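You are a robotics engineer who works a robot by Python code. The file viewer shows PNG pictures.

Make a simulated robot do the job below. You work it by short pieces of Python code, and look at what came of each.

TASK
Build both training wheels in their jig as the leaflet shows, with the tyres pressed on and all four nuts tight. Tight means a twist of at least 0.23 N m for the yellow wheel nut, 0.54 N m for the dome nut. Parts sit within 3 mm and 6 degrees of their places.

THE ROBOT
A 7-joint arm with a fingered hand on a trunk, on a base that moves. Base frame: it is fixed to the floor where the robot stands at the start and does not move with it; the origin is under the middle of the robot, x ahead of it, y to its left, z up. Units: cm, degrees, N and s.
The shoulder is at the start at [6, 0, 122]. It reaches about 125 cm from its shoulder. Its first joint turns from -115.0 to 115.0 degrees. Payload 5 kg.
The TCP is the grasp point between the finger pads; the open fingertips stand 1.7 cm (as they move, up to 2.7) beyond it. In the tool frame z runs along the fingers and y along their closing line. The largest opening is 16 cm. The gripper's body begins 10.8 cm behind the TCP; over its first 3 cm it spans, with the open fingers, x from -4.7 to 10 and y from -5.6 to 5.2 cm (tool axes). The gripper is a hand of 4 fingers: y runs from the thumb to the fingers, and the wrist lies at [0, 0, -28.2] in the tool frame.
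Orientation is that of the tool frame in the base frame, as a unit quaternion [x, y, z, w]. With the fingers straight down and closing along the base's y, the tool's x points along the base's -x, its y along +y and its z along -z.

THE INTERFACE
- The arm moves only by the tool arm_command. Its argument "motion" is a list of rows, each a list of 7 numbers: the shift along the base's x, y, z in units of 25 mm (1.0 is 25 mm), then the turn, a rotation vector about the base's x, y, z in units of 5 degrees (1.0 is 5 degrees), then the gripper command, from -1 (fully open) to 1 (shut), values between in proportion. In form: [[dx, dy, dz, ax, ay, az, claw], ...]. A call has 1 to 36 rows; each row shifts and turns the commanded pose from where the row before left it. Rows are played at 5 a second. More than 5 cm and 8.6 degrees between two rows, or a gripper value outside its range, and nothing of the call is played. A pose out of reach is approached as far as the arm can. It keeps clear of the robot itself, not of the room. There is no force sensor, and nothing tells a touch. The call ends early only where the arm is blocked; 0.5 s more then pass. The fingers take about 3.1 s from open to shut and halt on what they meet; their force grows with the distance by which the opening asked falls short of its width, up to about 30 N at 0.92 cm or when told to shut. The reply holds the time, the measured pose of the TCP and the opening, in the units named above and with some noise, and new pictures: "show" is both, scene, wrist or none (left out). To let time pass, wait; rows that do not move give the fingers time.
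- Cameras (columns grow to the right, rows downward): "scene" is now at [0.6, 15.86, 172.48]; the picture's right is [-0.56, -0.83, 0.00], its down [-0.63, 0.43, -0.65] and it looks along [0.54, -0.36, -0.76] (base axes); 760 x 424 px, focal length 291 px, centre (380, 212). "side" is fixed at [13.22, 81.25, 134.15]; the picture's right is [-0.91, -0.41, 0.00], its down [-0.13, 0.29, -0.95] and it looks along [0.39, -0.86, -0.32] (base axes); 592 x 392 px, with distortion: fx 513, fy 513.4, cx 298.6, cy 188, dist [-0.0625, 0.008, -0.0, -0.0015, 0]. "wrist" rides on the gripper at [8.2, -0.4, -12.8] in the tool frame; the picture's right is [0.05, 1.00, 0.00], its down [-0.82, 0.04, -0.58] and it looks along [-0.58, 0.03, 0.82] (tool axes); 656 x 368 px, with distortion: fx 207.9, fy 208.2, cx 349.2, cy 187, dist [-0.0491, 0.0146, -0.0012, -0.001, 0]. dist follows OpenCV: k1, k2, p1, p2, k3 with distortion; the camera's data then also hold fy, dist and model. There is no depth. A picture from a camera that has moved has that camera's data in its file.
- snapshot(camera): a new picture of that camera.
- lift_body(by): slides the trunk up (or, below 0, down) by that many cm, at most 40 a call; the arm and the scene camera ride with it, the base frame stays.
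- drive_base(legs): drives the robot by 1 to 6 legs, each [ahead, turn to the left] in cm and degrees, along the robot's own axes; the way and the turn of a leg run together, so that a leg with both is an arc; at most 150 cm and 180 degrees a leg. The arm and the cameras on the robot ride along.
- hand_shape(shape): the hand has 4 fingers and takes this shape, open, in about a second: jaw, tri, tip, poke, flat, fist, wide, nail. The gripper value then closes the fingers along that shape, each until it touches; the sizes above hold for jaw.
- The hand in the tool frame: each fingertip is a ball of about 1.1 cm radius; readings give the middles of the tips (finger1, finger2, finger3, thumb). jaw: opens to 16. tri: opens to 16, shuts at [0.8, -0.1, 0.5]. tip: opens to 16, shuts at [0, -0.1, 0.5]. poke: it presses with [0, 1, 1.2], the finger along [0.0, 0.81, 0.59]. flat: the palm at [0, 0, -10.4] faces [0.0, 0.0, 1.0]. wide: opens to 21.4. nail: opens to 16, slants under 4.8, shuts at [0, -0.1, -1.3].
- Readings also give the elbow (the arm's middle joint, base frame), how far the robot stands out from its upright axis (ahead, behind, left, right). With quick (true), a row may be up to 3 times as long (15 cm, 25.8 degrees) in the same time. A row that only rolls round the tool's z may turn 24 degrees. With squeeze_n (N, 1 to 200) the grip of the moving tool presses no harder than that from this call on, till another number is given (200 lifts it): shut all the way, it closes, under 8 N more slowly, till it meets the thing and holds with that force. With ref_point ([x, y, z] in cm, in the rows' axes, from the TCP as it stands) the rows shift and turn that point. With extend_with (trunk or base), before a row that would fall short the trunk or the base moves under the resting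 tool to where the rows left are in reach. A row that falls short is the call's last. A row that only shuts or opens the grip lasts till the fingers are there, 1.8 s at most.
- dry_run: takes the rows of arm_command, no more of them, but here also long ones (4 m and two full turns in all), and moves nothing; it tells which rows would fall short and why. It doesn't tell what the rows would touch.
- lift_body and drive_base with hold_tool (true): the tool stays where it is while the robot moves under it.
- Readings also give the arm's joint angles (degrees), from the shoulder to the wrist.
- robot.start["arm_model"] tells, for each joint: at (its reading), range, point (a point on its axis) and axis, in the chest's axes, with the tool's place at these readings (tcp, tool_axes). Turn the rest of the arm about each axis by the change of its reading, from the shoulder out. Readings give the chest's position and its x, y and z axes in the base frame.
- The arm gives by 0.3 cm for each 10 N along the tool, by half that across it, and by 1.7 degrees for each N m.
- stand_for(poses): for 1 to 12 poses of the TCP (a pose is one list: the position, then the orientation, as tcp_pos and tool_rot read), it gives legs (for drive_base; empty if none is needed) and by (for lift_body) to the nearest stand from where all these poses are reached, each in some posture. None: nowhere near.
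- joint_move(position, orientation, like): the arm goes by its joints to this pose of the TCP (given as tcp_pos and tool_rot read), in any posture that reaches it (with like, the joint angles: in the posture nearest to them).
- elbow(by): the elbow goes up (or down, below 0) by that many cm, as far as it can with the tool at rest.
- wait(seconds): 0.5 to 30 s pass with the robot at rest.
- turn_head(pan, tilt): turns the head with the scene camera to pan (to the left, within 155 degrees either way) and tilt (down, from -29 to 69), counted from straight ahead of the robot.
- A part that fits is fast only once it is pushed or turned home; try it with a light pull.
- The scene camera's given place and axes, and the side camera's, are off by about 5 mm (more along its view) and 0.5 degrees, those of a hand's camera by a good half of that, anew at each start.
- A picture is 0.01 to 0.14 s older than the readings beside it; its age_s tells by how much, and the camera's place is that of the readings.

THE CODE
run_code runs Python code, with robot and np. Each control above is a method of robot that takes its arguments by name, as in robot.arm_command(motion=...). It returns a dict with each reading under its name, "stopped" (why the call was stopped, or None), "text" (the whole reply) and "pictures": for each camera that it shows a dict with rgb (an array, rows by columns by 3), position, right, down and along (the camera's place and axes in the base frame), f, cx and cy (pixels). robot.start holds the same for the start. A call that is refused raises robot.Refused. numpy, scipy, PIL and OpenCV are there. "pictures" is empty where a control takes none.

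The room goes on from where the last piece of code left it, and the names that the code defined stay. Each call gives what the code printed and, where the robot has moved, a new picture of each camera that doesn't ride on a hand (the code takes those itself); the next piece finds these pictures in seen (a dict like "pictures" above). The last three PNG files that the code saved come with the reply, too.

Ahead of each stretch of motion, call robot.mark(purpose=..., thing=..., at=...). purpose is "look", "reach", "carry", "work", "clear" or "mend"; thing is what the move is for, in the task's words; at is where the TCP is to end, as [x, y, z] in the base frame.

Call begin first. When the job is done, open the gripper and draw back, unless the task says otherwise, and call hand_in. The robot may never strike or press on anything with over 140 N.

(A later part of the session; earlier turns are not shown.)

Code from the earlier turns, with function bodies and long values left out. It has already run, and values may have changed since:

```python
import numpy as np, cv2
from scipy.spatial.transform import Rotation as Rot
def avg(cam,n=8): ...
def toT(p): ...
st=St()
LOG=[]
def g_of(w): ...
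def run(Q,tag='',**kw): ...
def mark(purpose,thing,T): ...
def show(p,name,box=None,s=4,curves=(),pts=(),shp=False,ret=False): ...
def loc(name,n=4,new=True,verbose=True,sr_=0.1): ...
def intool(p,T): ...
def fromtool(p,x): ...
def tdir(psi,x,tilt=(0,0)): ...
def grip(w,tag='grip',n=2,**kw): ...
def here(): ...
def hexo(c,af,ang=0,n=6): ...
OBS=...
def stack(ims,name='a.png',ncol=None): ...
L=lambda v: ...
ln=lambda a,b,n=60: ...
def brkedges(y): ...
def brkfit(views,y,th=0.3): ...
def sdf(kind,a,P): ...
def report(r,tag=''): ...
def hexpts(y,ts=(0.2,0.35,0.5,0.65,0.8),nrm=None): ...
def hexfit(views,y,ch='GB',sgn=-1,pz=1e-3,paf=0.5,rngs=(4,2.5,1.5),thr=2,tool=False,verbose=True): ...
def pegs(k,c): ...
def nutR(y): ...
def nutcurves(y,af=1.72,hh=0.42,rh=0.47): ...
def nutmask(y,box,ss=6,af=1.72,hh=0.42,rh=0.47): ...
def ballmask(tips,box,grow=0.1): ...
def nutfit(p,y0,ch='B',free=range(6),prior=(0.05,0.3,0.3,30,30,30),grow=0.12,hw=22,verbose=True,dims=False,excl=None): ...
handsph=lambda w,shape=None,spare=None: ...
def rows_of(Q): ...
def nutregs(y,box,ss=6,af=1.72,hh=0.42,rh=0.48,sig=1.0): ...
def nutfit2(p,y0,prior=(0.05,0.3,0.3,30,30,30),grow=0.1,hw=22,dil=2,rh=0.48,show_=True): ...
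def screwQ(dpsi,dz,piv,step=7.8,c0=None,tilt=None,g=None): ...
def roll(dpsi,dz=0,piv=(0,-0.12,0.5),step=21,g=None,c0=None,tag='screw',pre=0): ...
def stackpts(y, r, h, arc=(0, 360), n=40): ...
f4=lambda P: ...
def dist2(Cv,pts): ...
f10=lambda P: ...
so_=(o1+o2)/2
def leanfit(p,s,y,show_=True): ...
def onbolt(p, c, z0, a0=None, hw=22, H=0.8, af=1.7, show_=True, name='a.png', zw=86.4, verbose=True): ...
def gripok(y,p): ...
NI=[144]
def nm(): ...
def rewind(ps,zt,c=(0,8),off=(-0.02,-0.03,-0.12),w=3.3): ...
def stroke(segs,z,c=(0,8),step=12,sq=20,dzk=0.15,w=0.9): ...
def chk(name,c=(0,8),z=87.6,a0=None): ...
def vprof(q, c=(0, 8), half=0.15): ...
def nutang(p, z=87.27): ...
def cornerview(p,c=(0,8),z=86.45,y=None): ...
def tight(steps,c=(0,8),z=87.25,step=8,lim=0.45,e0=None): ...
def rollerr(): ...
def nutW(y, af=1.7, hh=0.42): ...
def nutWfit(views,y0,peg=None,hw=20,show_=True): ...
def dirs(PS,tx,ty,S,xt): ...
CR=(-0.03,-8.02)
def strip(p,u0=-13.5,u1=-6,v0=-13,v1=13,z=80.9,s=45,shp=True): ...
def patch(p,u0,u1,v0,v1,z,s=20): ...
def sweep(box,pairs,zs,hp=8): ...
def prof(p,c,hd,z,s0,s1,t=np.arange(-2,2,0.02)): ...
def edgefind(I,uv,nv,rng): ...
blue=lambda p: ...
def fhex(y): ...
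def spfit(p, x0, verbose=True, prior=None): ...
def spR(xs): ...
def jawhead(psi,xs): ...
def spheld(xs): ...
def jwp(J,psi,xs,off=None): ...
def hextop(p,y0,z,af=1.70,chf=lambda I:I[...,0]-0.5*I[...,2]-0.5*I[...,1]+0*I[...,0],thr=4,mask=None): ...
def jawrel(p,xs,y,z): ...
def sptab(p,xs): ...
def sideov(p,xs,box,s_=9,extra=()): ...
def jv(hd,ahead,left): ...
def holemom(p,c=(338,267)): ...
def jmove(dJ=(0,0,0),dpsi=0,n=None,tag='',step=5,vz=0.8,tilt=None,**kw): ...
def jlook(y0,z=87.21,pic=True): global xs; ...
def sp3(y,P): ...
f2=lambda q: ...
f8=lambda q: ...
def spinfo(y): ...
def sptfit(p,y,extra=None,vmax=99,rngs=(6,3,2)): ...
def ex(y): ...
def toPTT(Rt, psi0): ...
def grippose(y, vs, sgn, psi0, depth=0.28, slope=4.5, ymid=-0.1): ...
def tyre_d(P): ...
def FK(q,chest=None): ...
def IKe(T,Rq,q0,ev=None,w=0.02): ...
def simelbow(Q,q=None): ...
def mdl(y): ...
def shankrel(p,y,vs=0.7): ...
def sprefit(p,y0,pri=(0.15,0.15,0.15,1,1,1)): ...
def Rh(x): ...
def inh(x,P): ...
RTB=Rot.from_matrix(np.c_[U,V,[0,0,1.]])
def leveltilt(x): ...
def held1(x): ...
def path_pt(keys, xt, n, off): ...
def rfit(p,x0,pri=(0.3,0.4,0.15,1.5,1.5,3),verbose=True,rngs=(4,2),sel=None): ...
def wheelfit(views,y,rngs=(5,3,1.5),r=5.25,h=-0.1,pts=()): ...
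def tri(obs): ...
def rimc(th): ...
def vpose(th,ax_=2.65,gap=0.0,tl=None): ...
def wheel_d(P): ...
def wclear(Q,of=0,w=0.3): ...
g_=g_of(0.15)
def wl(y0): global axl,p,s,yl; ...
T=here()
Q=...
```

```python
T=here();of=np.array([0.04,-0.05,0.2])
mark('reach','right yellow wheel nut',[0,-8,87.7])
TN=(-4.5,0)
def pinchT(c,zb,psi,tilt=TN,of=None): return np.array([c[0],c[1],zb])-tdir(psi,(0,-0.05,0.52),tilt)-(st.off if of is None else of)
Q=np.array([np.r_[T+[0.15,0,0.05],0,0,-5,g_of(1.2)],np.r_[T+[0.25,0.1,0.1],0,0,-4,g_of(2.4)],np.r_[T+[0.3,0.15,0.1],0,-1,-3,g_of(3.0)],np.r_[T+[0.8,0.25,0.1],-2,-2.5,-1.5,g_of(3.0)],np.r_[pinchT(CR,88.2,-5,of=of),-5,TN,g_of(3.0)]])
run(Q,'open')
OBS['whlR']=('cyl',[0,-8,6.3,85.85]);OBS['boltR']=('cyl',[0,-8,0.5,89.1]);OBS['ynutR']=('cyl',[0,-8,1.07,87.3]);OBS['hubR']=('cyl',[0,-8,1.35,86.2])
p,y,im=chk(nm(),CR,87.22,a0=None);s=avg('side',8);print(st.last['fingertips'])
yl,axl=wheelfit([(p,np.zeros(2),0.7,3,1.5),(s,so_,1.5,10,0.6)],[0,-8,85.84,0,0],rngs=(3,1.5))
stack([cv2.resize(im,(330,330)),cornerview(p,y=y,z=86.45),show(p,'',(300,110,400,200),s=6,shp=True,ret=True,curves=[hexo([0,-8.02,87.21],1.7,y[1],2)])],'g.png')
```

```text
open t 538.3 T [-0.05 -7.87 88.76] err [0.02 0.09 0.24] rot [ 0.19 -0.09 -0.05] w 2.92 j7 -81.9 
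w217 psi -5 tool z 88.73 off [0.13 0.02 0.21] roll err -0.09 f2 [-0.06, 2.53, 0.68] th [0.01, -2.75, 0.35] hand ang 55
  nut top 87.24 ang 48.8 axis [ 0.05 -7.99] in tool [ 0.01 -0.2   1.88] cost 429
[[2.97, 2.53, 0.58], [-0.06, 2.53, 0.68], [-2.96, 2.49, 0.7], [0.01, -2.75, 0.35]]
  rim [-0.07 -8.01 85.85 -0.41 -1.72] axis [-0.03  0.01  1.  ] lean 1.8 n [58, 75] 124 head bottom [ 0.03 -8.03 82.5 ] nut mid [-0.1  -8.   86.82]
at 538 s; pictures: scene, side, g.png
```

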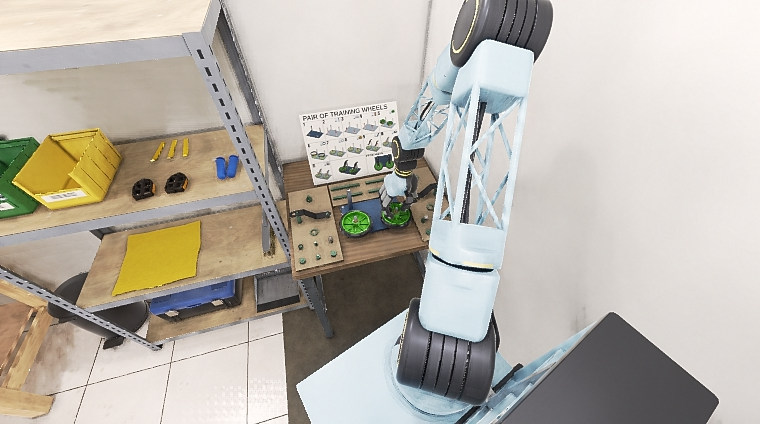

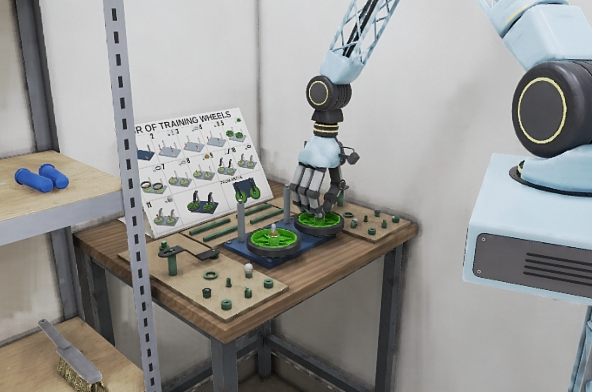

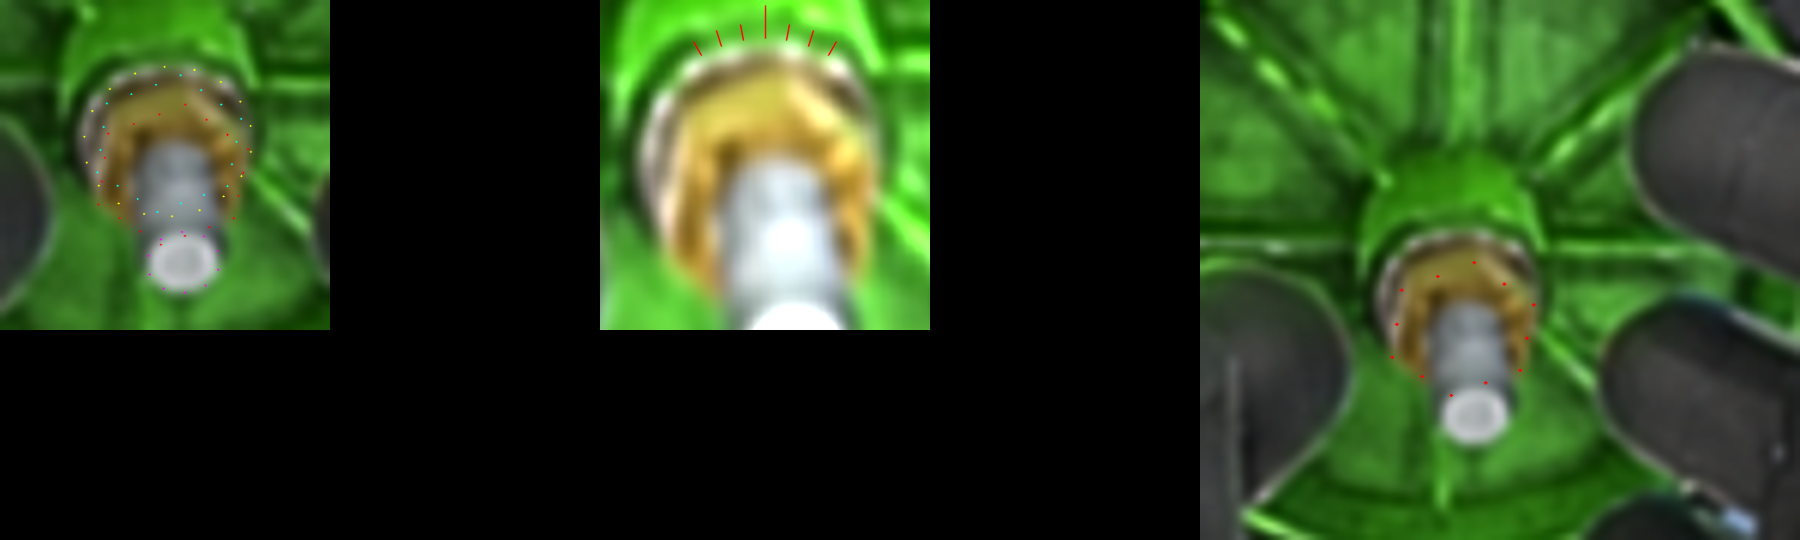

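```python
def tipsT(p): return np.array([fromtool(p,t) for t in p['read']['fingertips']])
def nlook(c,a0,z=87.21,n=8):
    p=loc(nm(),n=n,verbose=False);e=np.degrees((p['R']*st.R.inv()).as_rotvec());er=np.degrees((Rot.from_quat(st.last['tool_rot'])*st.R.inv()).as_rotvec())
    y,im=onbolt(p,c,z,a0,show_=False,verbose=False);t=tipsT(p);ft=st.last['fingertips']
    print('w%d psi %.1f'%(NI[0],st.psi),'off',st.off,'roll cam %.2f read %.2f'%(e[2],er[2]),'tips z',t[:,2],'f2',ft[1],'th',ft[3],'w',st.last['width'],'| nut top %.2f ang %.1f'%(y[0],y[1]%60),'axis',y[2:],'in tool',intool(p,[y[2],y[3],z])[:2])
    return p,y,np.hstack([cv2.resize(im,(330,330)),cornerview(p,y=y,z=z-0.76)])
of=np.array([0.08,0.0,0.2]);cR=(0.02,-8.01)
T=pinchT(cR,87.12,-12,of=of)
run(np.array([np.r_[T+[0,0,0.7],-9,TN,g_of(2.5)],np.r_[T+[0,0,0.25],-12,TN,g_of(2.3)],np.r_[T,-12,TN,g_of(2.3)]]),'down')
p,y,im1=nlook(cR,48)
grip(0,n=3,squeeze_n=8)
p,y,im2=nlook(cR,48)
stack([im1,im2],'g.png')
```

```text
down t 539.4 T [-0.05 -8.12 87.7 ] err [ 0.01 -0.12  0.26] rot [0.24 0.04 0.22] w 2.23 j7 -77.0 
w218 psi -12.0 off [ 0.12 -0.07  0.22] roll cam 0.11 read 0.22 tips z [87.23 87.23 87.23 87.01] f2 [0.01, 2.21, 0.62] th [0.02, -2.34, 0.46] w 2.23 | nut top 87.20 ang 48.8 axis [ 0.07 -7.98] in tool [0.   0.06]
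grip t 540.7 T [-0.01 -7.98 87.79] err [0.05 0.02 0.35] rot [0.24 0.04 0.22] w 0.85 j7 -77.0 
  tips [0.02, 1.76, 0.74] [0.04, -2.0, 0.45]
  settled after 4
w219 psi -12.0 off [ 0.11 -0.1   0.89] roll cam 0.15 read 0.22 tips z [87.81 87.74 87.83 87.72] f2 [0.02, 1.76, 0.74] th [0.04, -2.0, 0.45] w 0.85 | nut top 88.03 ang 51.2 axis [ 0.02 -7.98] in tool [0.06 0.02]
at 541 s; pictures: scene, side, g.png
```

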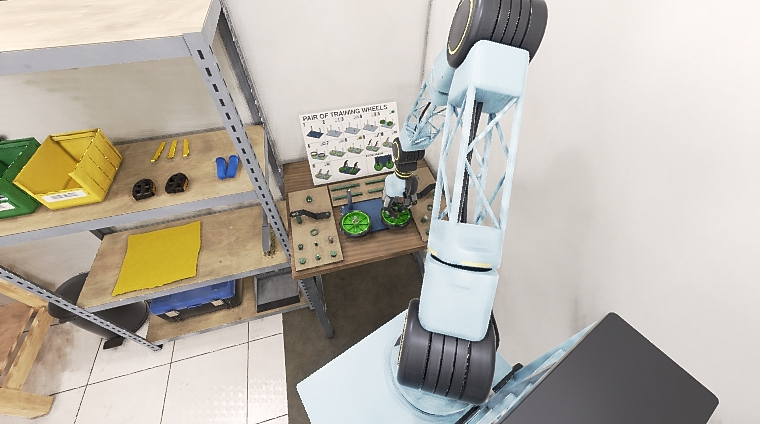

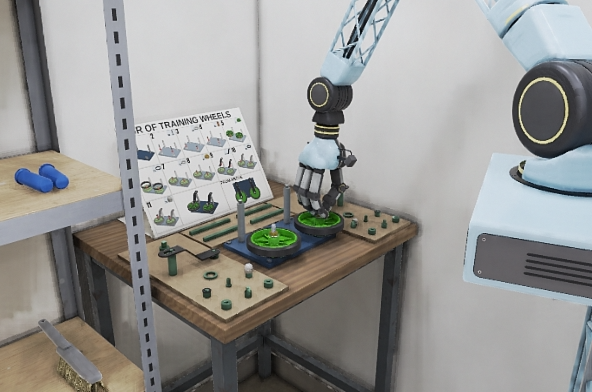

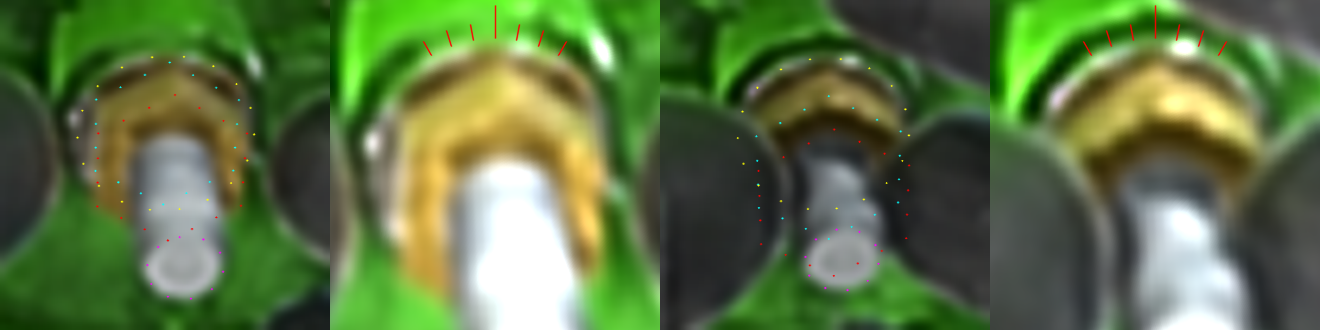

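```python
q=robot.snapshot(camera='wrist');print({k:v for k,v in q.items() if k not in('pictures','text')})
p=L('w219');s=avg('side',8)
stack([show(dict(L('w218'),rgb=255*(np.clip(L('w218')['rgb'],0,255)/255)**0.6),'',(270,90,430,240),s=5,ret=True,shp=True),show(dict(p,rgb=255*(np.clip(p['rgb'],0,255)/255)**0.6),'',(270,90,430,240),s=5,ret=True,shp=True)],'g.png')
show(s,'h.png',(290,170,355,240),s=12,shp=True)
```

```text
{'stopped': None, 'taken': ''}
at 541 s; pictures: g.png, h.png
```

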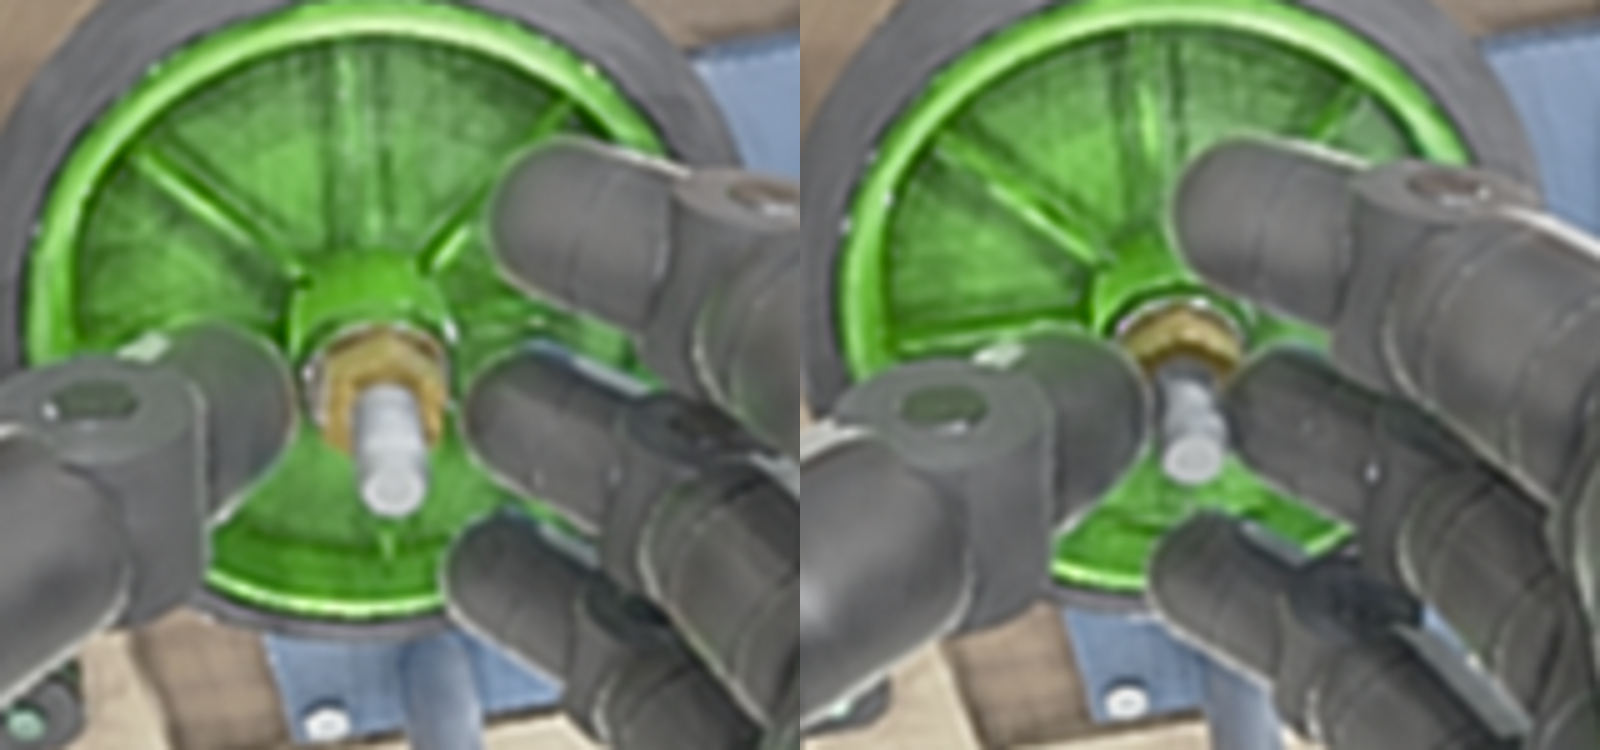

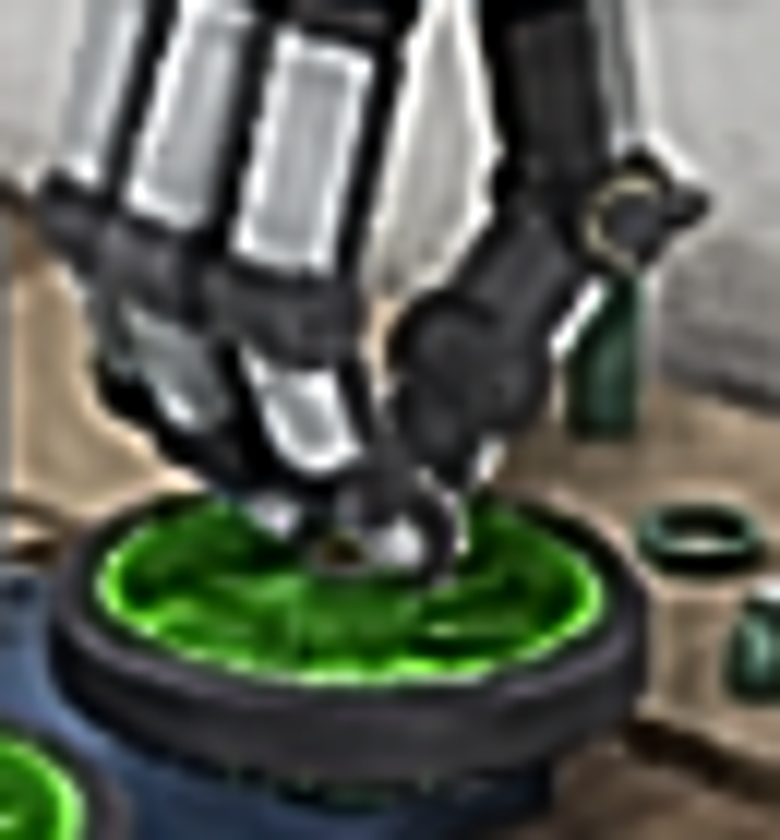

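```python
T=here()
run(np.array([np.r_[T,-12,TN,g_of(1.5)],np.r_[T+[0,0,-0.25],-12,TN,g_of(1.5)],np.r_[T+[0,0,-0.55],-12,TN,g_of(1.5)]]),'press',squeeze_n=30)
p,y,im1=nlook(cR,48)
grip(0.85,n=2)
p,y,im2=nlook(cR,48)
stack([im1,im2],'g.png')
```

```text
press t 542.6 T [-0.15 -8.12 87.49] err [-0.1  -0.12  0.6 ] rot [ 0.02 -0.08  0.22] w 1.65 j7 -76.7 
w220 psi -12.0 off [ 0.03 -0.1   0.59] roll cam 0.19 read 0.22 tips z [87.06 86.89 87.05 87.02] f2 [0.06, 2.03, 0.76] th [0.02, -1.98, 0.31] w 1.65 | nut top 87.24 ang 49.8 axis [ 0.01 -7.97] in tool [-0.01  0.12]
grip t 543.4 T [-0.16 -8.12 87.45] err [-0.1  -0.12  0.56] rot [ 0.02 -0.08  0.11] w 1.62 j7 -76.8 
  tips [0.06, 2.03, 0.76] [0.02, -1.98, 0.31]
w221 psi -12.0 off [ 0.01 -0.11  0.56] roll cam 0.19 read 0.11 tips z [87.09 86.85 86.98 86.99] f2 [0.06, 2.03, 0.76] th [0.02, -1.98, 0.31] w 1.62 | nut top 87.24 ang 49.0 axis [ 0.02 -7.94] in tool [-0.03  0.16]
at 543 s; pictures: scene, side, g.png
```

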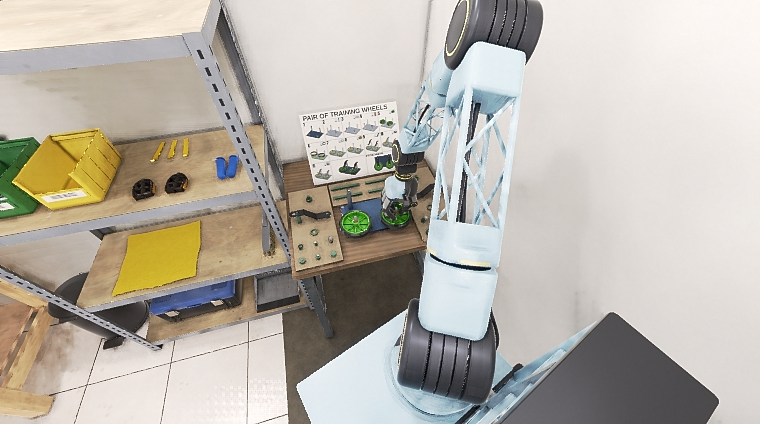

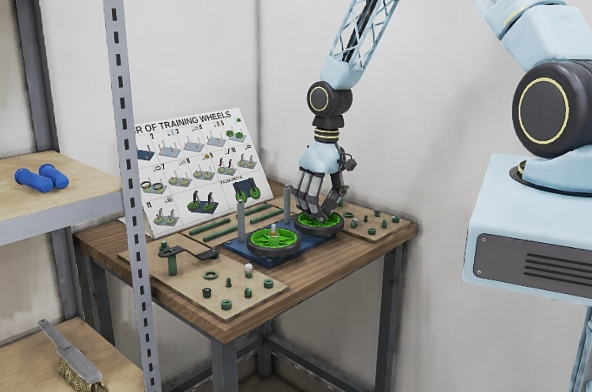

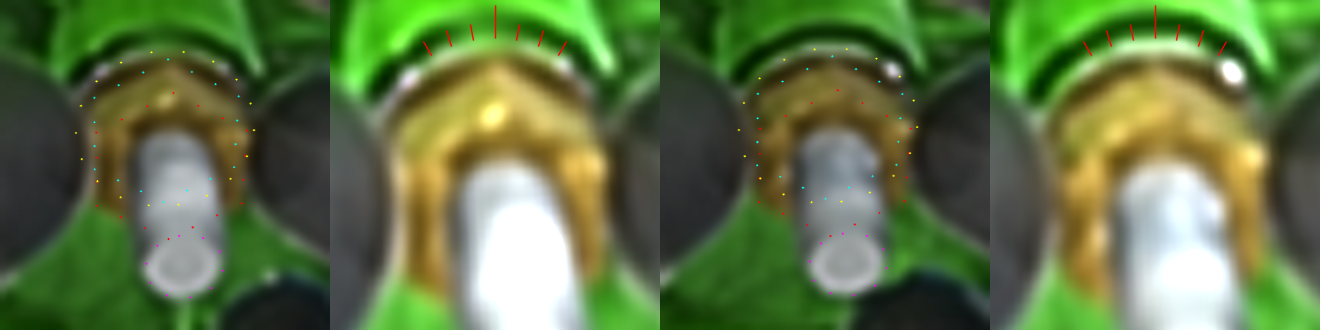

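```python
print(st.last['fingertips'])
T=here()
run(np.array([np.r_[T+[0.0,0.06,0.15],-12,TN,g_of(0.75)]]*2),'ease')
p,y,im1=nlook(cR,48);print(st.last['fingertips'])
stack([im1],'g.png')
```

```text
[[2.9, 1.5, 0.48], [0.06, 2.03, 0.76], [-2.96, 1.47, 0.59], [0.02, -1.98, 0.31]]
ease t 543.9 T [-0.19 -8.12 87.46] err [-0.13 -0.18  0.42] rot [ 0.02 -0.08  0.11] w 1.66 j7 -76.8 
w222 psi -12.0 off [ 0.   -0.16  0.42] roll cam 0.15 read 0.11 tips z [87.1  86.86 86.98 87.  ] f2 [0.06, 2.03, 0.76] th [0.02, -1.98, 0.31] w 1.66 | nut top 87.26 ang 49.0 axis [ 0.02 -7.94] in tool [-0.04  0.15]
[[2.9, 1.5, 0.48], [0.06, 2.03, 0.76], [-3.08, 1.53, 0.61], [0.02, -1.98, 0.31]]
at 544 s; pictures: scene, side, g.png
```

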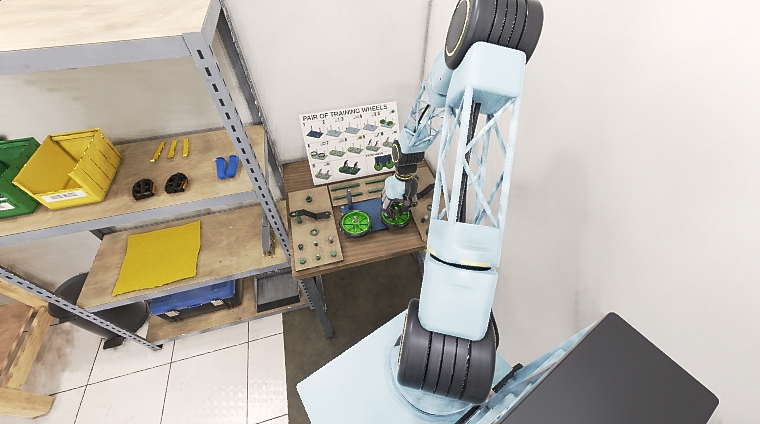

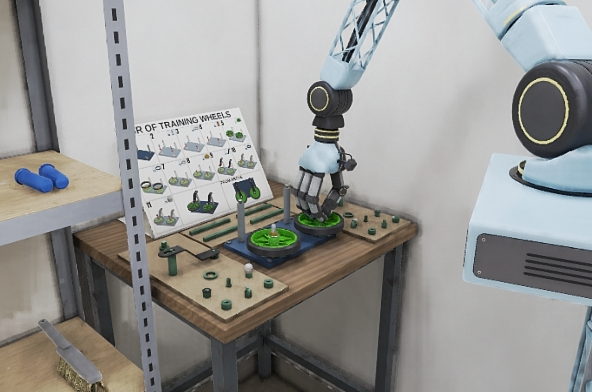

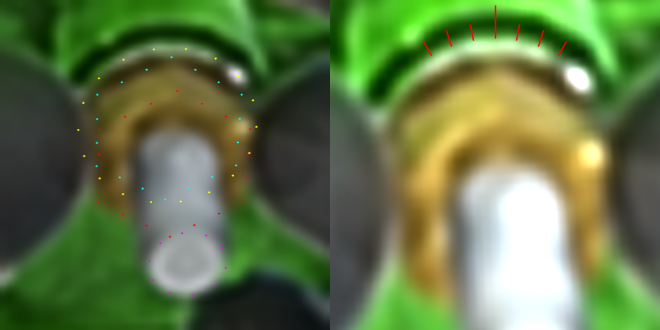

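```python
mark('work','right yellow wheel nut',here())
def turn(d,piv=(0,0.08,0.52),dz=0,step=4):
    n=max(1,int(np.ceil(abs(d)/step)));c=here()+tdir(st.psi,piv,st.tilt)
    return run(np.array([np.r_[c+[0,0,dz*min(1,2*a)]-tdir(st.psi+d*a,piv,st.tilt),st.psi+d*a,st.tilt,st.g] for a in np.arange(1,n+1)/n]),'turn')
ims=[]
turn(-8,dz=-0.12);p,y,im=nlook(cR,st.psi+62);ims.append(im)
if st.off[2]<0.75 and abs(intool(p,[y[2],y[3],87.2])[0])<0.25:
    turn(-8);p,y,im=nlook(cR,st.psi+64);ims.append(im)
stack(ims,'g.png',1)
```

```text
turn t 544.7 T [-0.19 -8.08 87.46] err [-0.11 -0.15  0.54] rot [-0.13 -0.13  0.3 ] w 1.65 j7 -71.0 
w223 psi -20.0 off [ 0.03 -0.14  0.54] roll cam 0.31 read 0.30 tips z [87.09 86.86 86.98 87.  ] f2 [0.06, 2.03, 0.76] th [0.02, -1.98, 0.31] w 1.65 | nut top 87.24 ang 46.4 axis [ 0.07 -7.93] in tool [-0.05  0.16]
turn t 545.5 T [-0.16 -8.09 87.41] err [-0.07 -0.16  0.49] rot [-0.04 -0.3   0.31] w 1.62 j7 -65.5 
w224 psi -28.0 off [-0.01 -0.19  0.53] roll cam 0.27 read 0.31 tips z [87.07 86.85 86.98 86.98] f2 [0.06, 2.03, 0.76] th [0.02, -1.98, 0.31] w 1.62 | nut top 87.22 ang 42.6 axis [ 0.03 -7.98] in tool [-0.05  0.17]
at 545 s; pictures: scene, side, g.png
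```

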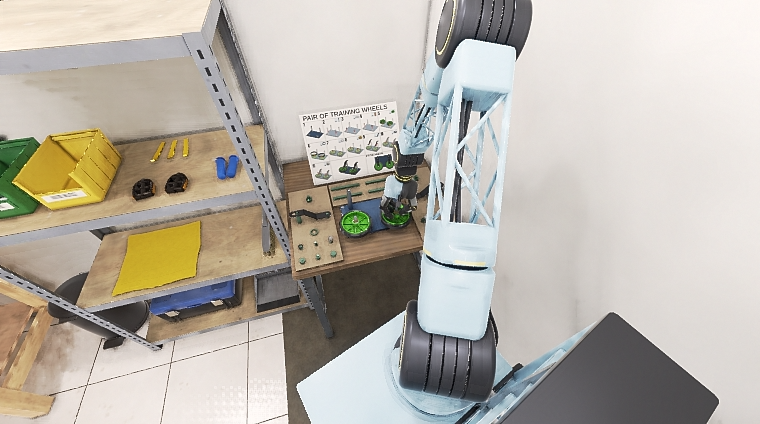

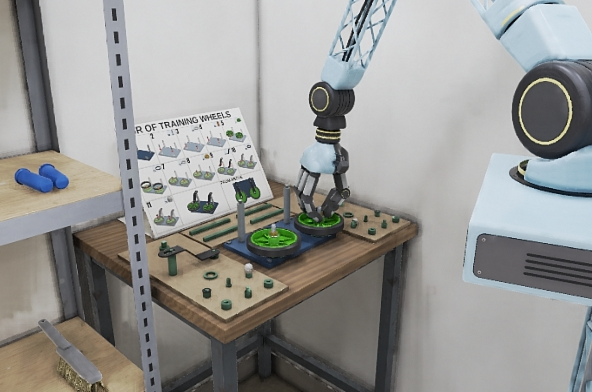

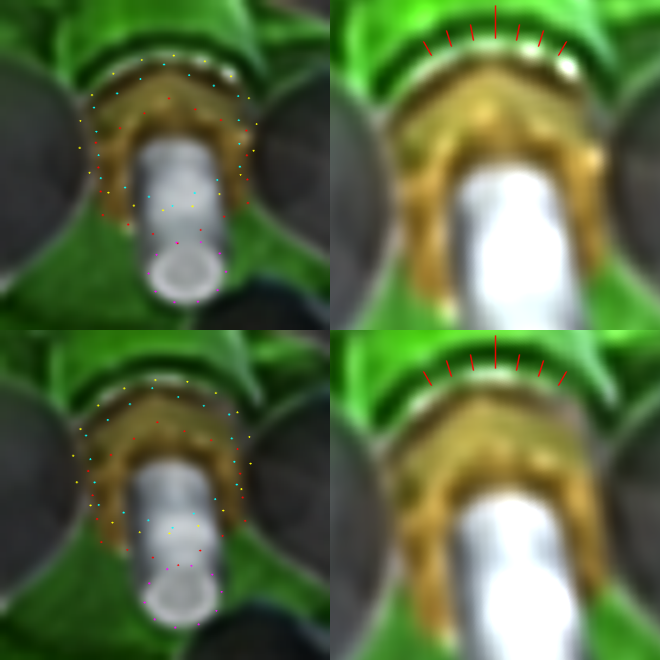

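```python
ims=[]
for i in range(3):
    turn(-8);p,y,im=nlook(cR,st.psi+68);ims.append(im)
    e=np.degrees((p['R']*st.R.inv()).as_rotvec())[2]
    if st.off[2]>0.8 or abs(intool(p,[y[2],y[3],87.2])[0])>0.25 or e>0.9 or (y[1]-st.psi+30)%60-30>19: break
stack(ims,'g.png',1)
```

```text
turn t 546.2 T [-0.18 -8.06 87.41] err [-0.08 -0.14  0.49] rot [-0.12 -0.11  0.2 ] w 1.62 j7 -59.8 
w225 psi -36.0 off [-0.01 -0.19  0.52] roll cam 0.23 read 0.20 tips z [87.07 86.92 86.96 86.98] f2 [0.04, 2.1, 0.69] th [0.02, -1.98, 0.31] w 1.62 | nut top 87.19 ang 41.1 axis [ 0.04 -7.98] in tool [-0.05  0.17]
turn t 546.9 T [-0.22 -8.05 87.39] err [-0.1  -0.14  0.47] rot [ 0.06 -0.45  0.19] w 1.62 j7 -54.5 
w226 psi -44.0 off [-0.04 -0.21  0.51] roll cam 0.24 read 0.19 tips z [87.06 86.92 86.96 86.96] f2 [0.04, 2.1, 0.69] th [0.02, -1.98, 0.31] w 1.62 | nut top 87.18 ang 34.7 axis [ 0.04 -8.01] in tool [-0.07  0.2 ]
turn t 547.7 T [-0.25 -7.9  87.42] err [-0.12  0.    0.5 ] rot [-0.06 -0.15  0.4 ] w 1.62 j7 -48.8 
w227 psi -52.0 off [-0.07 -0.17  0.49] roll cam 0.40 read 0.40 tips z [87.05 86.86 86.94 86.95] f2 [-0.04, 2.2, 0.73] th [0.02, -1.98, 0.31] w 1.62 | nut top 87.21 ang 31.4 axis [ 0.04 -7.99] in tool [-0.09  0.22]
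at 548 s; pictures: scene, side, g.png
```

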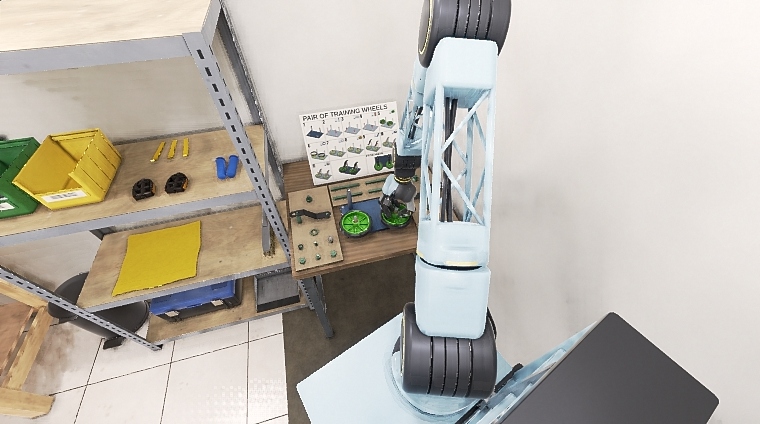

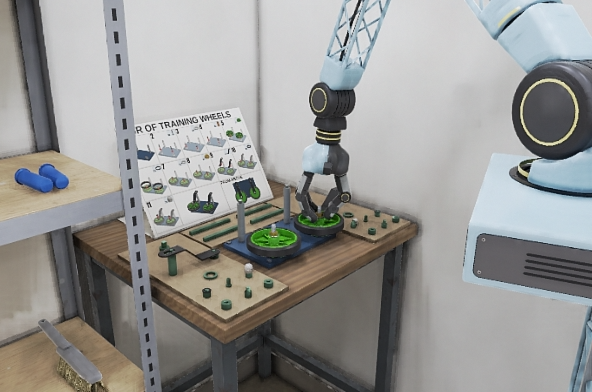

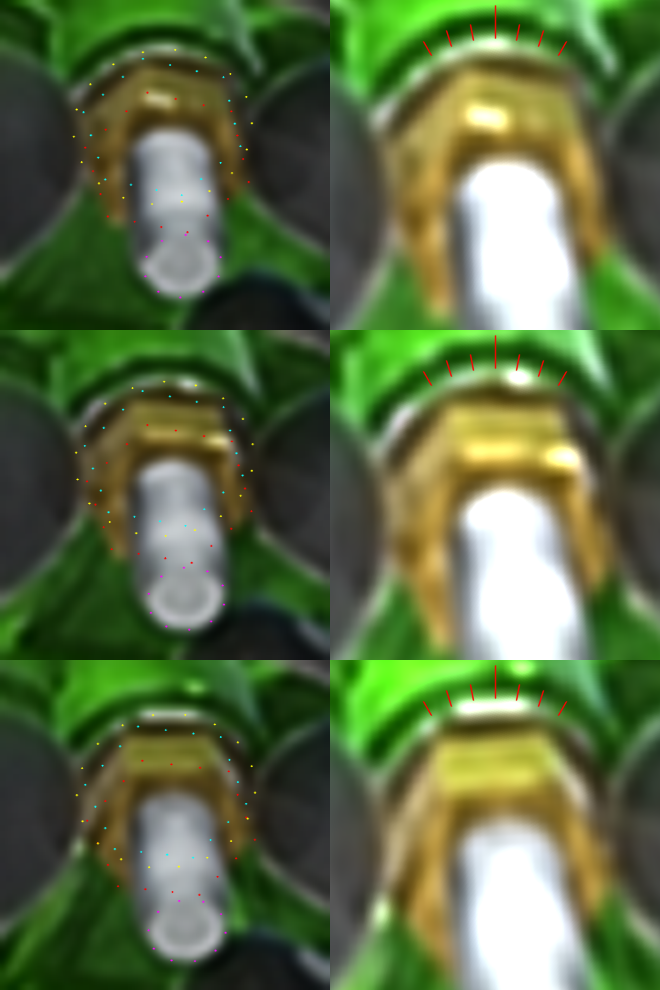

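```python
TN=(-3.2,0);of=np.array([-0.04,-0.13,0.2]);cR=(0.03,-8.0)
T0=here();T=pinchT(cR,87.2,-84,TN,of)
run(np.array([np.r_[T0+[0,0,0.3],-52,st.tilt,g_of(2.3)],np.r_[T0+[0,0,0.5],-52,st.tilt,g_of(2.3)]]+[np.r_[pinchT(cR,87.25,ps_,TN,of),ps_,TN,g_of(2.3)] for ps_ in(-58,-66,-74,-81)]+[np.r_[T,-84,TN,g_of(2.3)]]),'regrip')
p,y,im1=nlook(cR,39);e0=np.degrees((p['R']*st.R.inv()).as_rotvec())[2]
T=pinchT((y[2],y[3]),87.17,-84,TN)
run(np.array([np.r_[T,-84,TN,g_of(1.35)]]*2),'pinch',squeeze_n=200)
p,y,im2=nlook(cR,39)
stack([im1,im2],'g.png',1)
```

```text
regrip t 549.6 T [-0.12 -7.69 87.68] err [-0.21  0.18  0.16] rot [ 0.29 -0.08  0.1 ] w 2.31 j7 -25.6 
w228 psi -84.0 off [-0.12  0.07  0.32] roll cam 0.21 read 0.10 tips z [87.39 87.38 87.31 87.29] f2 [0.05, 2.15, 0.59] th [0.0, -2.36, 0.41] w 2.31 | nut top 87.25 ang 42.0 axis [-0.03 -8.01] in tool [-0.21 -0.06]
pinch t 550.4 T [-0.01 -7.88 87.75] err [-0.12  0.2   0.38] rot [ 0.29 -0.08  0.19] w 1.73 j7 -25.8 
w229 psi -84.0 off [-0.1  -0.08  0.31] roll cam 0.38 read 0.19 tips z [87.15 87.21 87.2  87.21] f2 [0.01, 1.92, 0.58] th [0.02, -2.02, 0.36] w 1.73 | nut top 87.21 ang 40.1 axis [ 0.06 -8.03] in tool [0.12 0.04]
at 550 s; pictures: scene, side, g.png
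```

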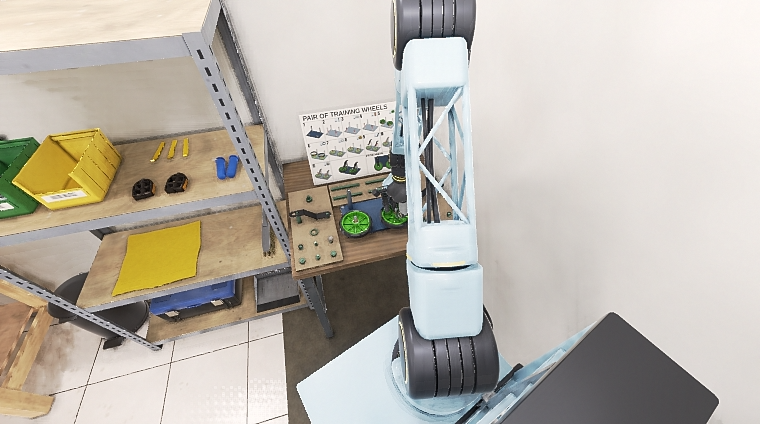

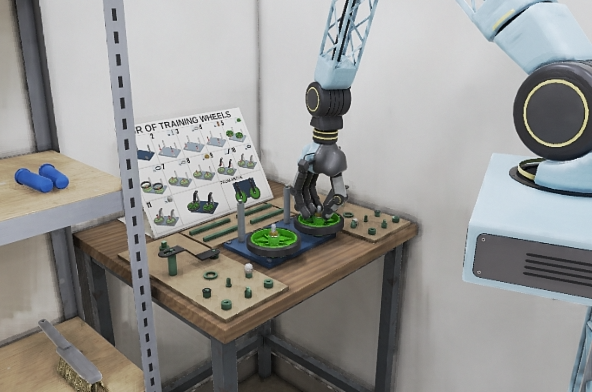

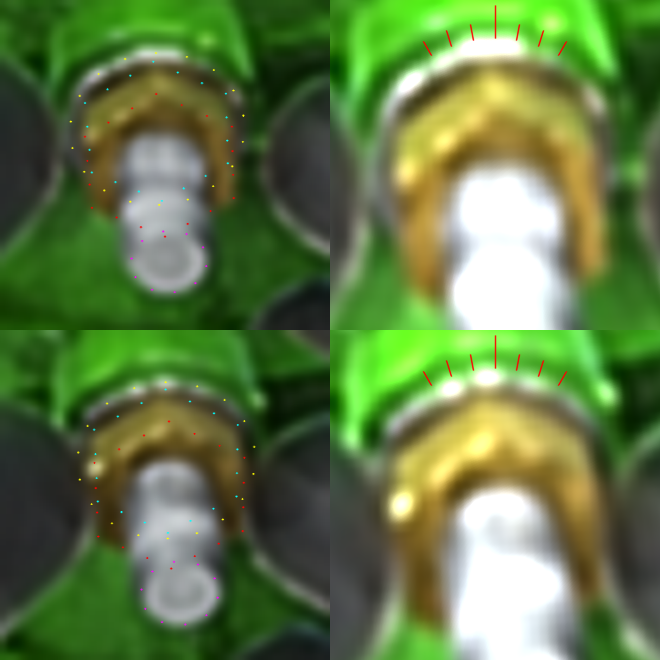

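```python
T=here()+tdir(st.psi,(0.06,0.03,0))
run(np.array([np.r_[T+[0,0,-0.25],-84,TN,g_of(1.2)],np.r_[T+[0,0,-0.45],-84,TN,g_of(0.7)],np.r_[T+[0,0,-0.45],-84,TN,g_of(0.7)]]),'squeeze')
p,y,im1=nlook(cR,39);print(st.last['fingertips'])
stack([im1],'g.png',1)
```

```text
squeeze t 551.0 T [-0.15 -8.   87.54] err [-0.29  0.02  0.62] rot [0.25 0.07 0.26] w 1.62 j7 -25.8 
w230 psi -84.0 off [-0.2  -0.15  0.64] roll cam 0.38 read 0.26 tips z [87.08 87.08 87.12 87.09] f2 [-0.08, 1.98, 0.59] th [0.02, -2.02, 0.36] w 1.62 | nut top 87.24 ang 38.1 axis [-0.01 -8.01] in tool [0.14 0.06]
[[3.09, 1.7, 0.59], [-0.08, 1.98, 0.59], [-2.98, 1.74, 0.53], [0.02, -2.02, 0.36]]
at 551 s; pictures: scene, side, g.png
```

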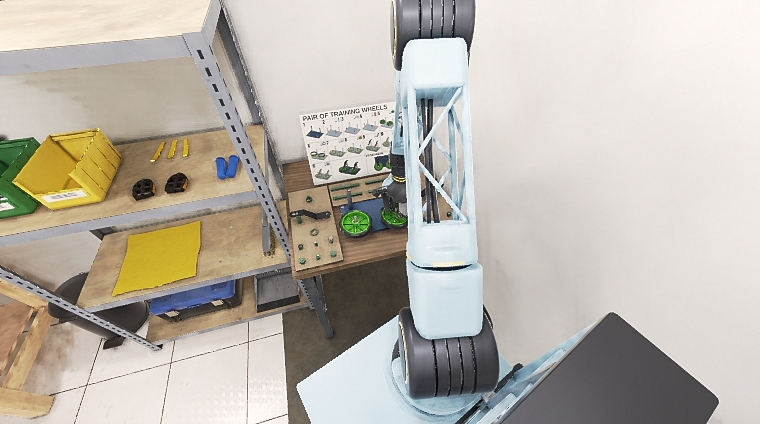

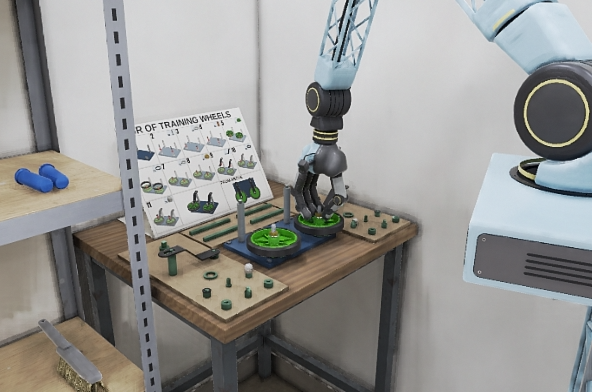

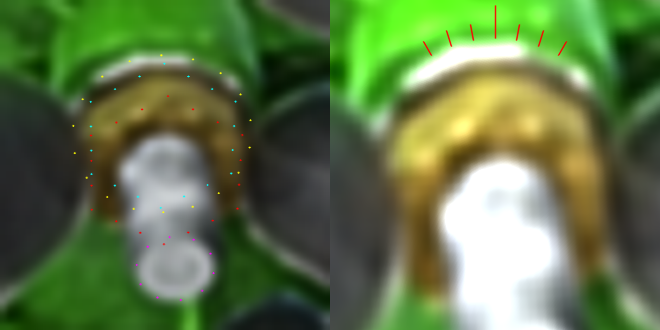

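```python
ims=[]
for i in range(3):
    turn(-6,piv=(0.02,0.03,0.5),step=3);p,y,im=nlook(cR,st.psi+66+4*i);ims.append(im);print('   ',st.last['fingertips'])
    e=np.degrees((p['R']*st.R.inv()).as_rotvec())[2]
    if st.off[2]>1.0 or abs(intool(p,[y[2],y[3],87.2])[0])>0.3: break
stack(ims,'g.png',1)
```

```text
turn t 551.8 T [-0.16 -8.04 87.53] err [-0.29 -0.04  0.61] rot [0.08 0.18 0.13] w 1.61 j7 -21.3 
w231 psi -90.0 off [-0.25 -0.16  0.64] roll cam 0.25 read 0.13 tips z [87.06 87.08 87.12 87.1 ] f2 [-0.08, 1.98, 0.59] th [0.02, -2.02, 0.36] w 1.61 | nut top 87.20 ang 37.2 axis [-0.02 -8.  ] in tool [0.17 0.08]
    [[3.05, 1.59, 0.59], [-0.08, 1.98, 0.59], [-2.98, 1.74, 0.53], [0.02, -2.02, 0.36]]
turn t 552.5 T [-0.19 -8.04 87.51] err [-0.32 -0.04  0.59] rot [-0.08  0.12  0.43] w 1.62 j7 -17.1 
w232 psi -96.0 off [-0.31 -0.21  0.59] roll cam 0.64 read 0.43 tips z [87.   86.96 86.97 87.05] f2 [0.0, 2.03, 0.66] th [0.02, -2.02, 0.36] w 1.62 | nut top 87.23 ang 33.2 axis [-0.04 -7.97] in tool [0.26 0.09]
    [[3.05, 1.59, 0.59], [0.0, 2.03, 0.66], [-2.99, 1.57, 0.64], [0.02, -2.02, 0.36]]
turn t 553.3 T [-0.16 -8.01 87.54] err [-0.29 -0.02  0.62] rot [-0.14  0.    0.16] w 1.61 j7 -12.6 
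w233 psi -102.0 off [-0.25 -0.26  0.57] roll cam 0.16 read 0.16 tips z [86.99 86.95 86.96 87.02] f2 [0.0, 2.03, 0.66] th [0.02, -2.02, 0.36] w 1.61 | nut top 87.23 ang 37.0 axis [ 0.07 -7.92] in tool [0.37 0.1 ]
    [[3.05, 1.59, 0.59], [0.0, 2.03, 0.66], [-2.99, 1.57, 0.64], [0.02, -2.02, 0.36]]
at 553 s; pictures: scene, side, g.png
```

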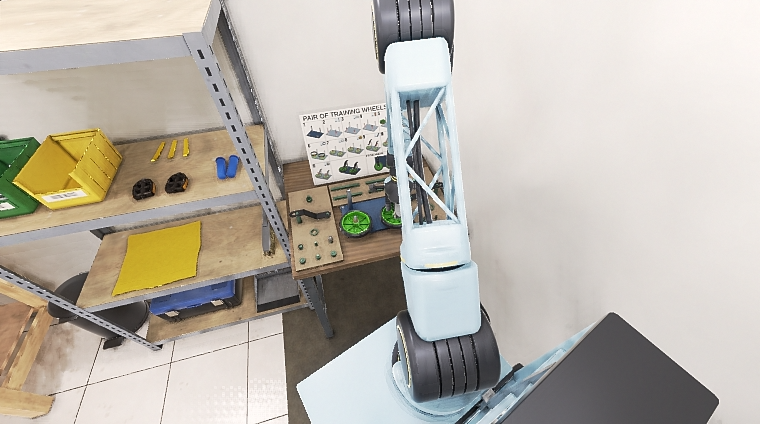

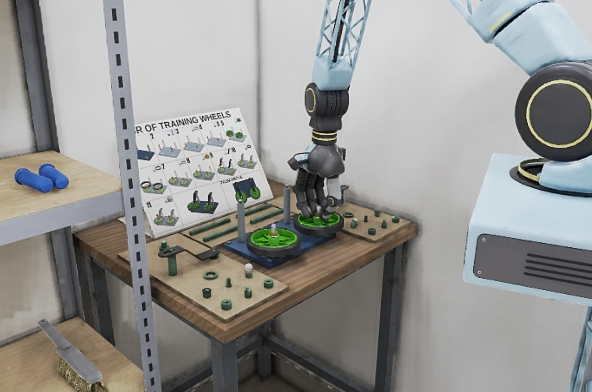

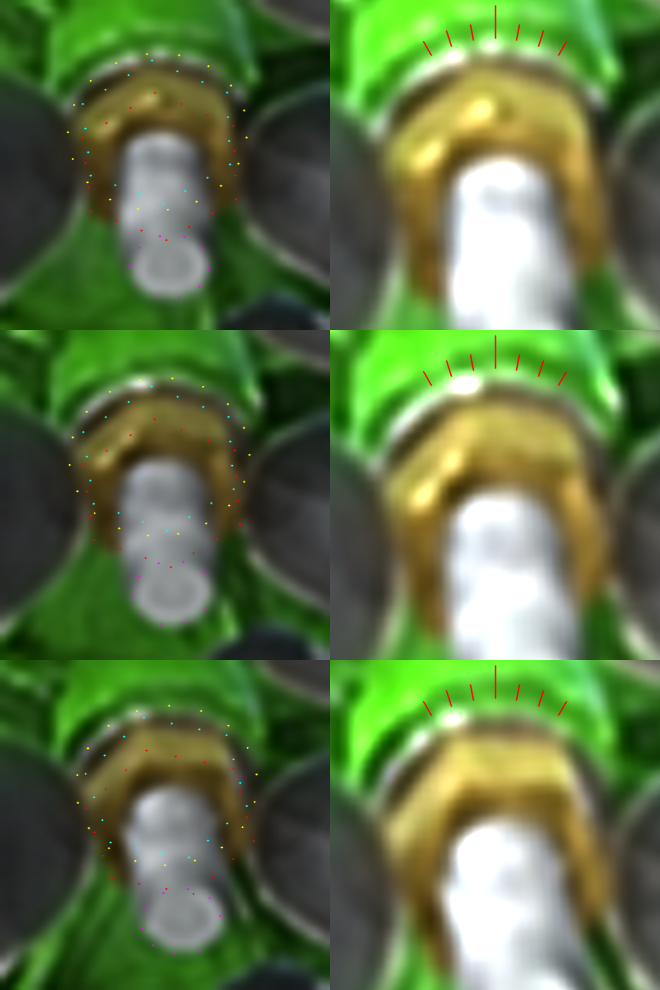

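```python
c=here()+tdir(st.psi,(0,0,0.5),st.tilt)+tdir(st.psi,(0.30,0.1,0))
PT=lambda c,ps_:c-tdir(ps_,(0,0,0.5),TN)
run(np.array([np.r_[here()+[0,0,0.25],st.psi,TN,g_of(2.25)],np.r_[PT(c+[0,0,0.3],-97),-97,TN,g_of(2.25)],np.r_[PT(c+[0,0,0.3],-92),-92,TN,g_of(2.25)],np.r_[PT(c+[0,0,0.1],-94),-94,TN,g_of(2.25)]]),'recentre')
p,y,im1=nlook(cR,38);print('   ',st.last['fingertips'])
stack([im1],'g.png',1)
```

```text
recentre t 554.5 T [-0.01 -7.77 87.61] err [-0.31 -0.05  0.59] rot [-0.15  0.29  0.24] w 2.22 j7 -19.0 
  settled after 2
w234 psi -94.0 off [-0.2  -0.32  0.47] roll cam 0.44 read 0.24 tips z [86.98 86.92 86.85 87.02] f2 [-0.03, 2.17, 0.69] th [-0.04, -2.28, 0.35] w 2.22 | nut top 87.29 ang 41.1 axis [-0.01 -7.9 ] in tool [ 0.14 -0.13]
    [[3.06, 2.15, 0.62], [-0.03, 2.17, 0.69], [-2.96, 2.23, 0.77], [-0.04, -2.28, 0.35]]
at 555 s; pictures: scene, side, g.png
```

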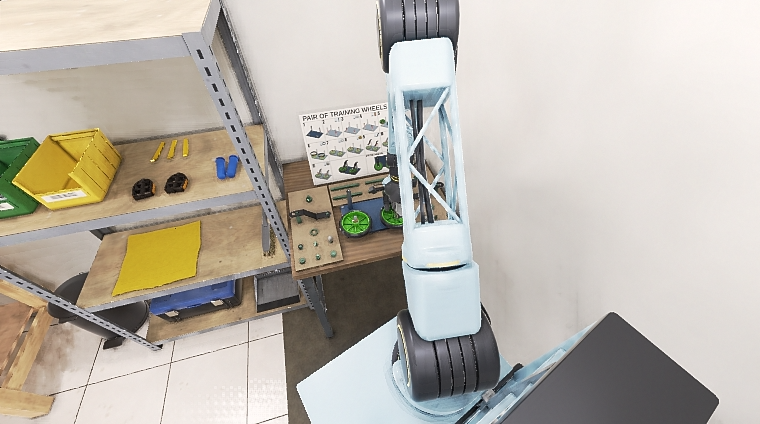

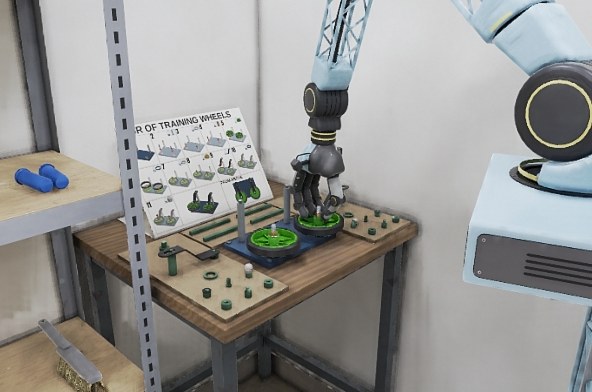

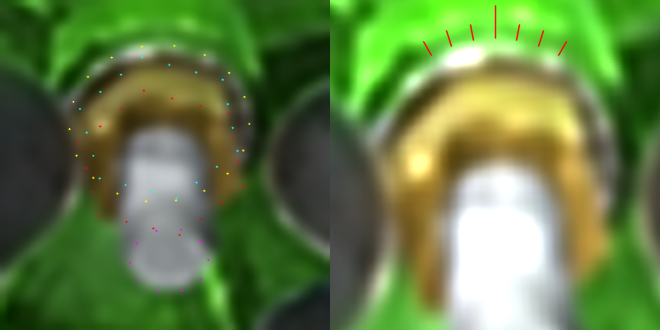

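```python
T=here()+tdir(st.psi,(0.14,-0.07,0))
run(np.array([np.r_[T+[0,0,0.1],-93,TN,g_of(2.0)],np.r_[T+[0,0,-0.3],-93,TN,g_of(1.9)],np.r_[T+[0,0,-0.3],-93,TN,1],np.r_[T+[0,0,-0.3],-93,TN,1],np.r_[T+[0,0,-0.3],-93,TN,1]]),'shut',squeeze_n=200)
ims=[];p,y,im=nlook(cR,38);ims.append(im);print('   ',st.last['fingertips'])
for i in range(2):
    if st.off[2]>1.15 or abs(intool(p,[y[2],y[3],87.2])[0])>0.25: break
    turn(-3.5,piv=(0.0,0.0,0.5),step=2);p,y,im=nlook(cR,y[1]);ims.append(im);print('   ',st.last['fingertips'])
stack(ims,'g.png',1)
```

```text
shut t 556.3 T [ 0.04 -7.7  87.56] err [-0.19 -0.12  0.84] rot [-0.04 -0.1   0.07] w 0.85 j7 -19.6 
w235 psi -93.0 off [-0.14 -0.24  0.85] roll cam 0.07 read 0.07 tips z [87.05 86.88 87.05 86.92] f2 [-0.03, 1.91, 0.8] th [-0.03, -2.26, 0.53] w 0.85 | nut top 87.21 ang 41.1 axis [ 0.02 -7.91] in tool [-0.09 -0.08]
    [[3.0, 0.96, 0.58], [-0.03, 1.91, 0.8], [-3.04, 0.88, 0.57], [-0.03, -2.26, 0.53]]
turn t 557.2 T [ 0.03 -7.66 87.62] err [-0.2  -0.08  0.9 ] rot [ 0.06 -0.11  0.02] w 0.43 j7 -17.1 
w236 psi -96.5 off [-0.16 -0.29  0.87] roll cam 0.24 read 0.02 tips z [87.12 86.83 87.06 86.84] f2 [0.06, 1.89, 0.87] th [-0.02, -2.18, 0.62] w 0.43 | nut top 87.10 ang 37.2 axis [ 0.09 -8.08] in tool [-0.21  0.02]
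    [[3.03, 0.74, 0.52], [0.06, 1.89, 0.87], [-2.96, 0.72, 0.57], [-0.02, -2.18, 0.62]]
turn t 558.1 T [ 0.05 -7.52 87.48] err [-0.18  0.06  0.76] rot [-0.09 -0.23  0.17] w 0.79 j7 -14.5 
w237 psi -100.0 off [-0.17 -0.16  0.8 ] roll cam 0.26 read 0.17 tips z [87.07 86.91 87.08 87.02] f2 [0.05, 1.78, 0.73] th [0.04, -2.14, 0.38] w 0.79 | nut top 87.16 ang 35.1 axis [ 0.01 -8.12] in tool [-0.38 -0.01]
    [[3.04, 0.56, 0.49], [0.05, 1.78, 0.73], [-2.94, 0.53, 0.49], [0.04, -2.14, 0.38]]
at 558 s; pictures: scene, side, g.png
```

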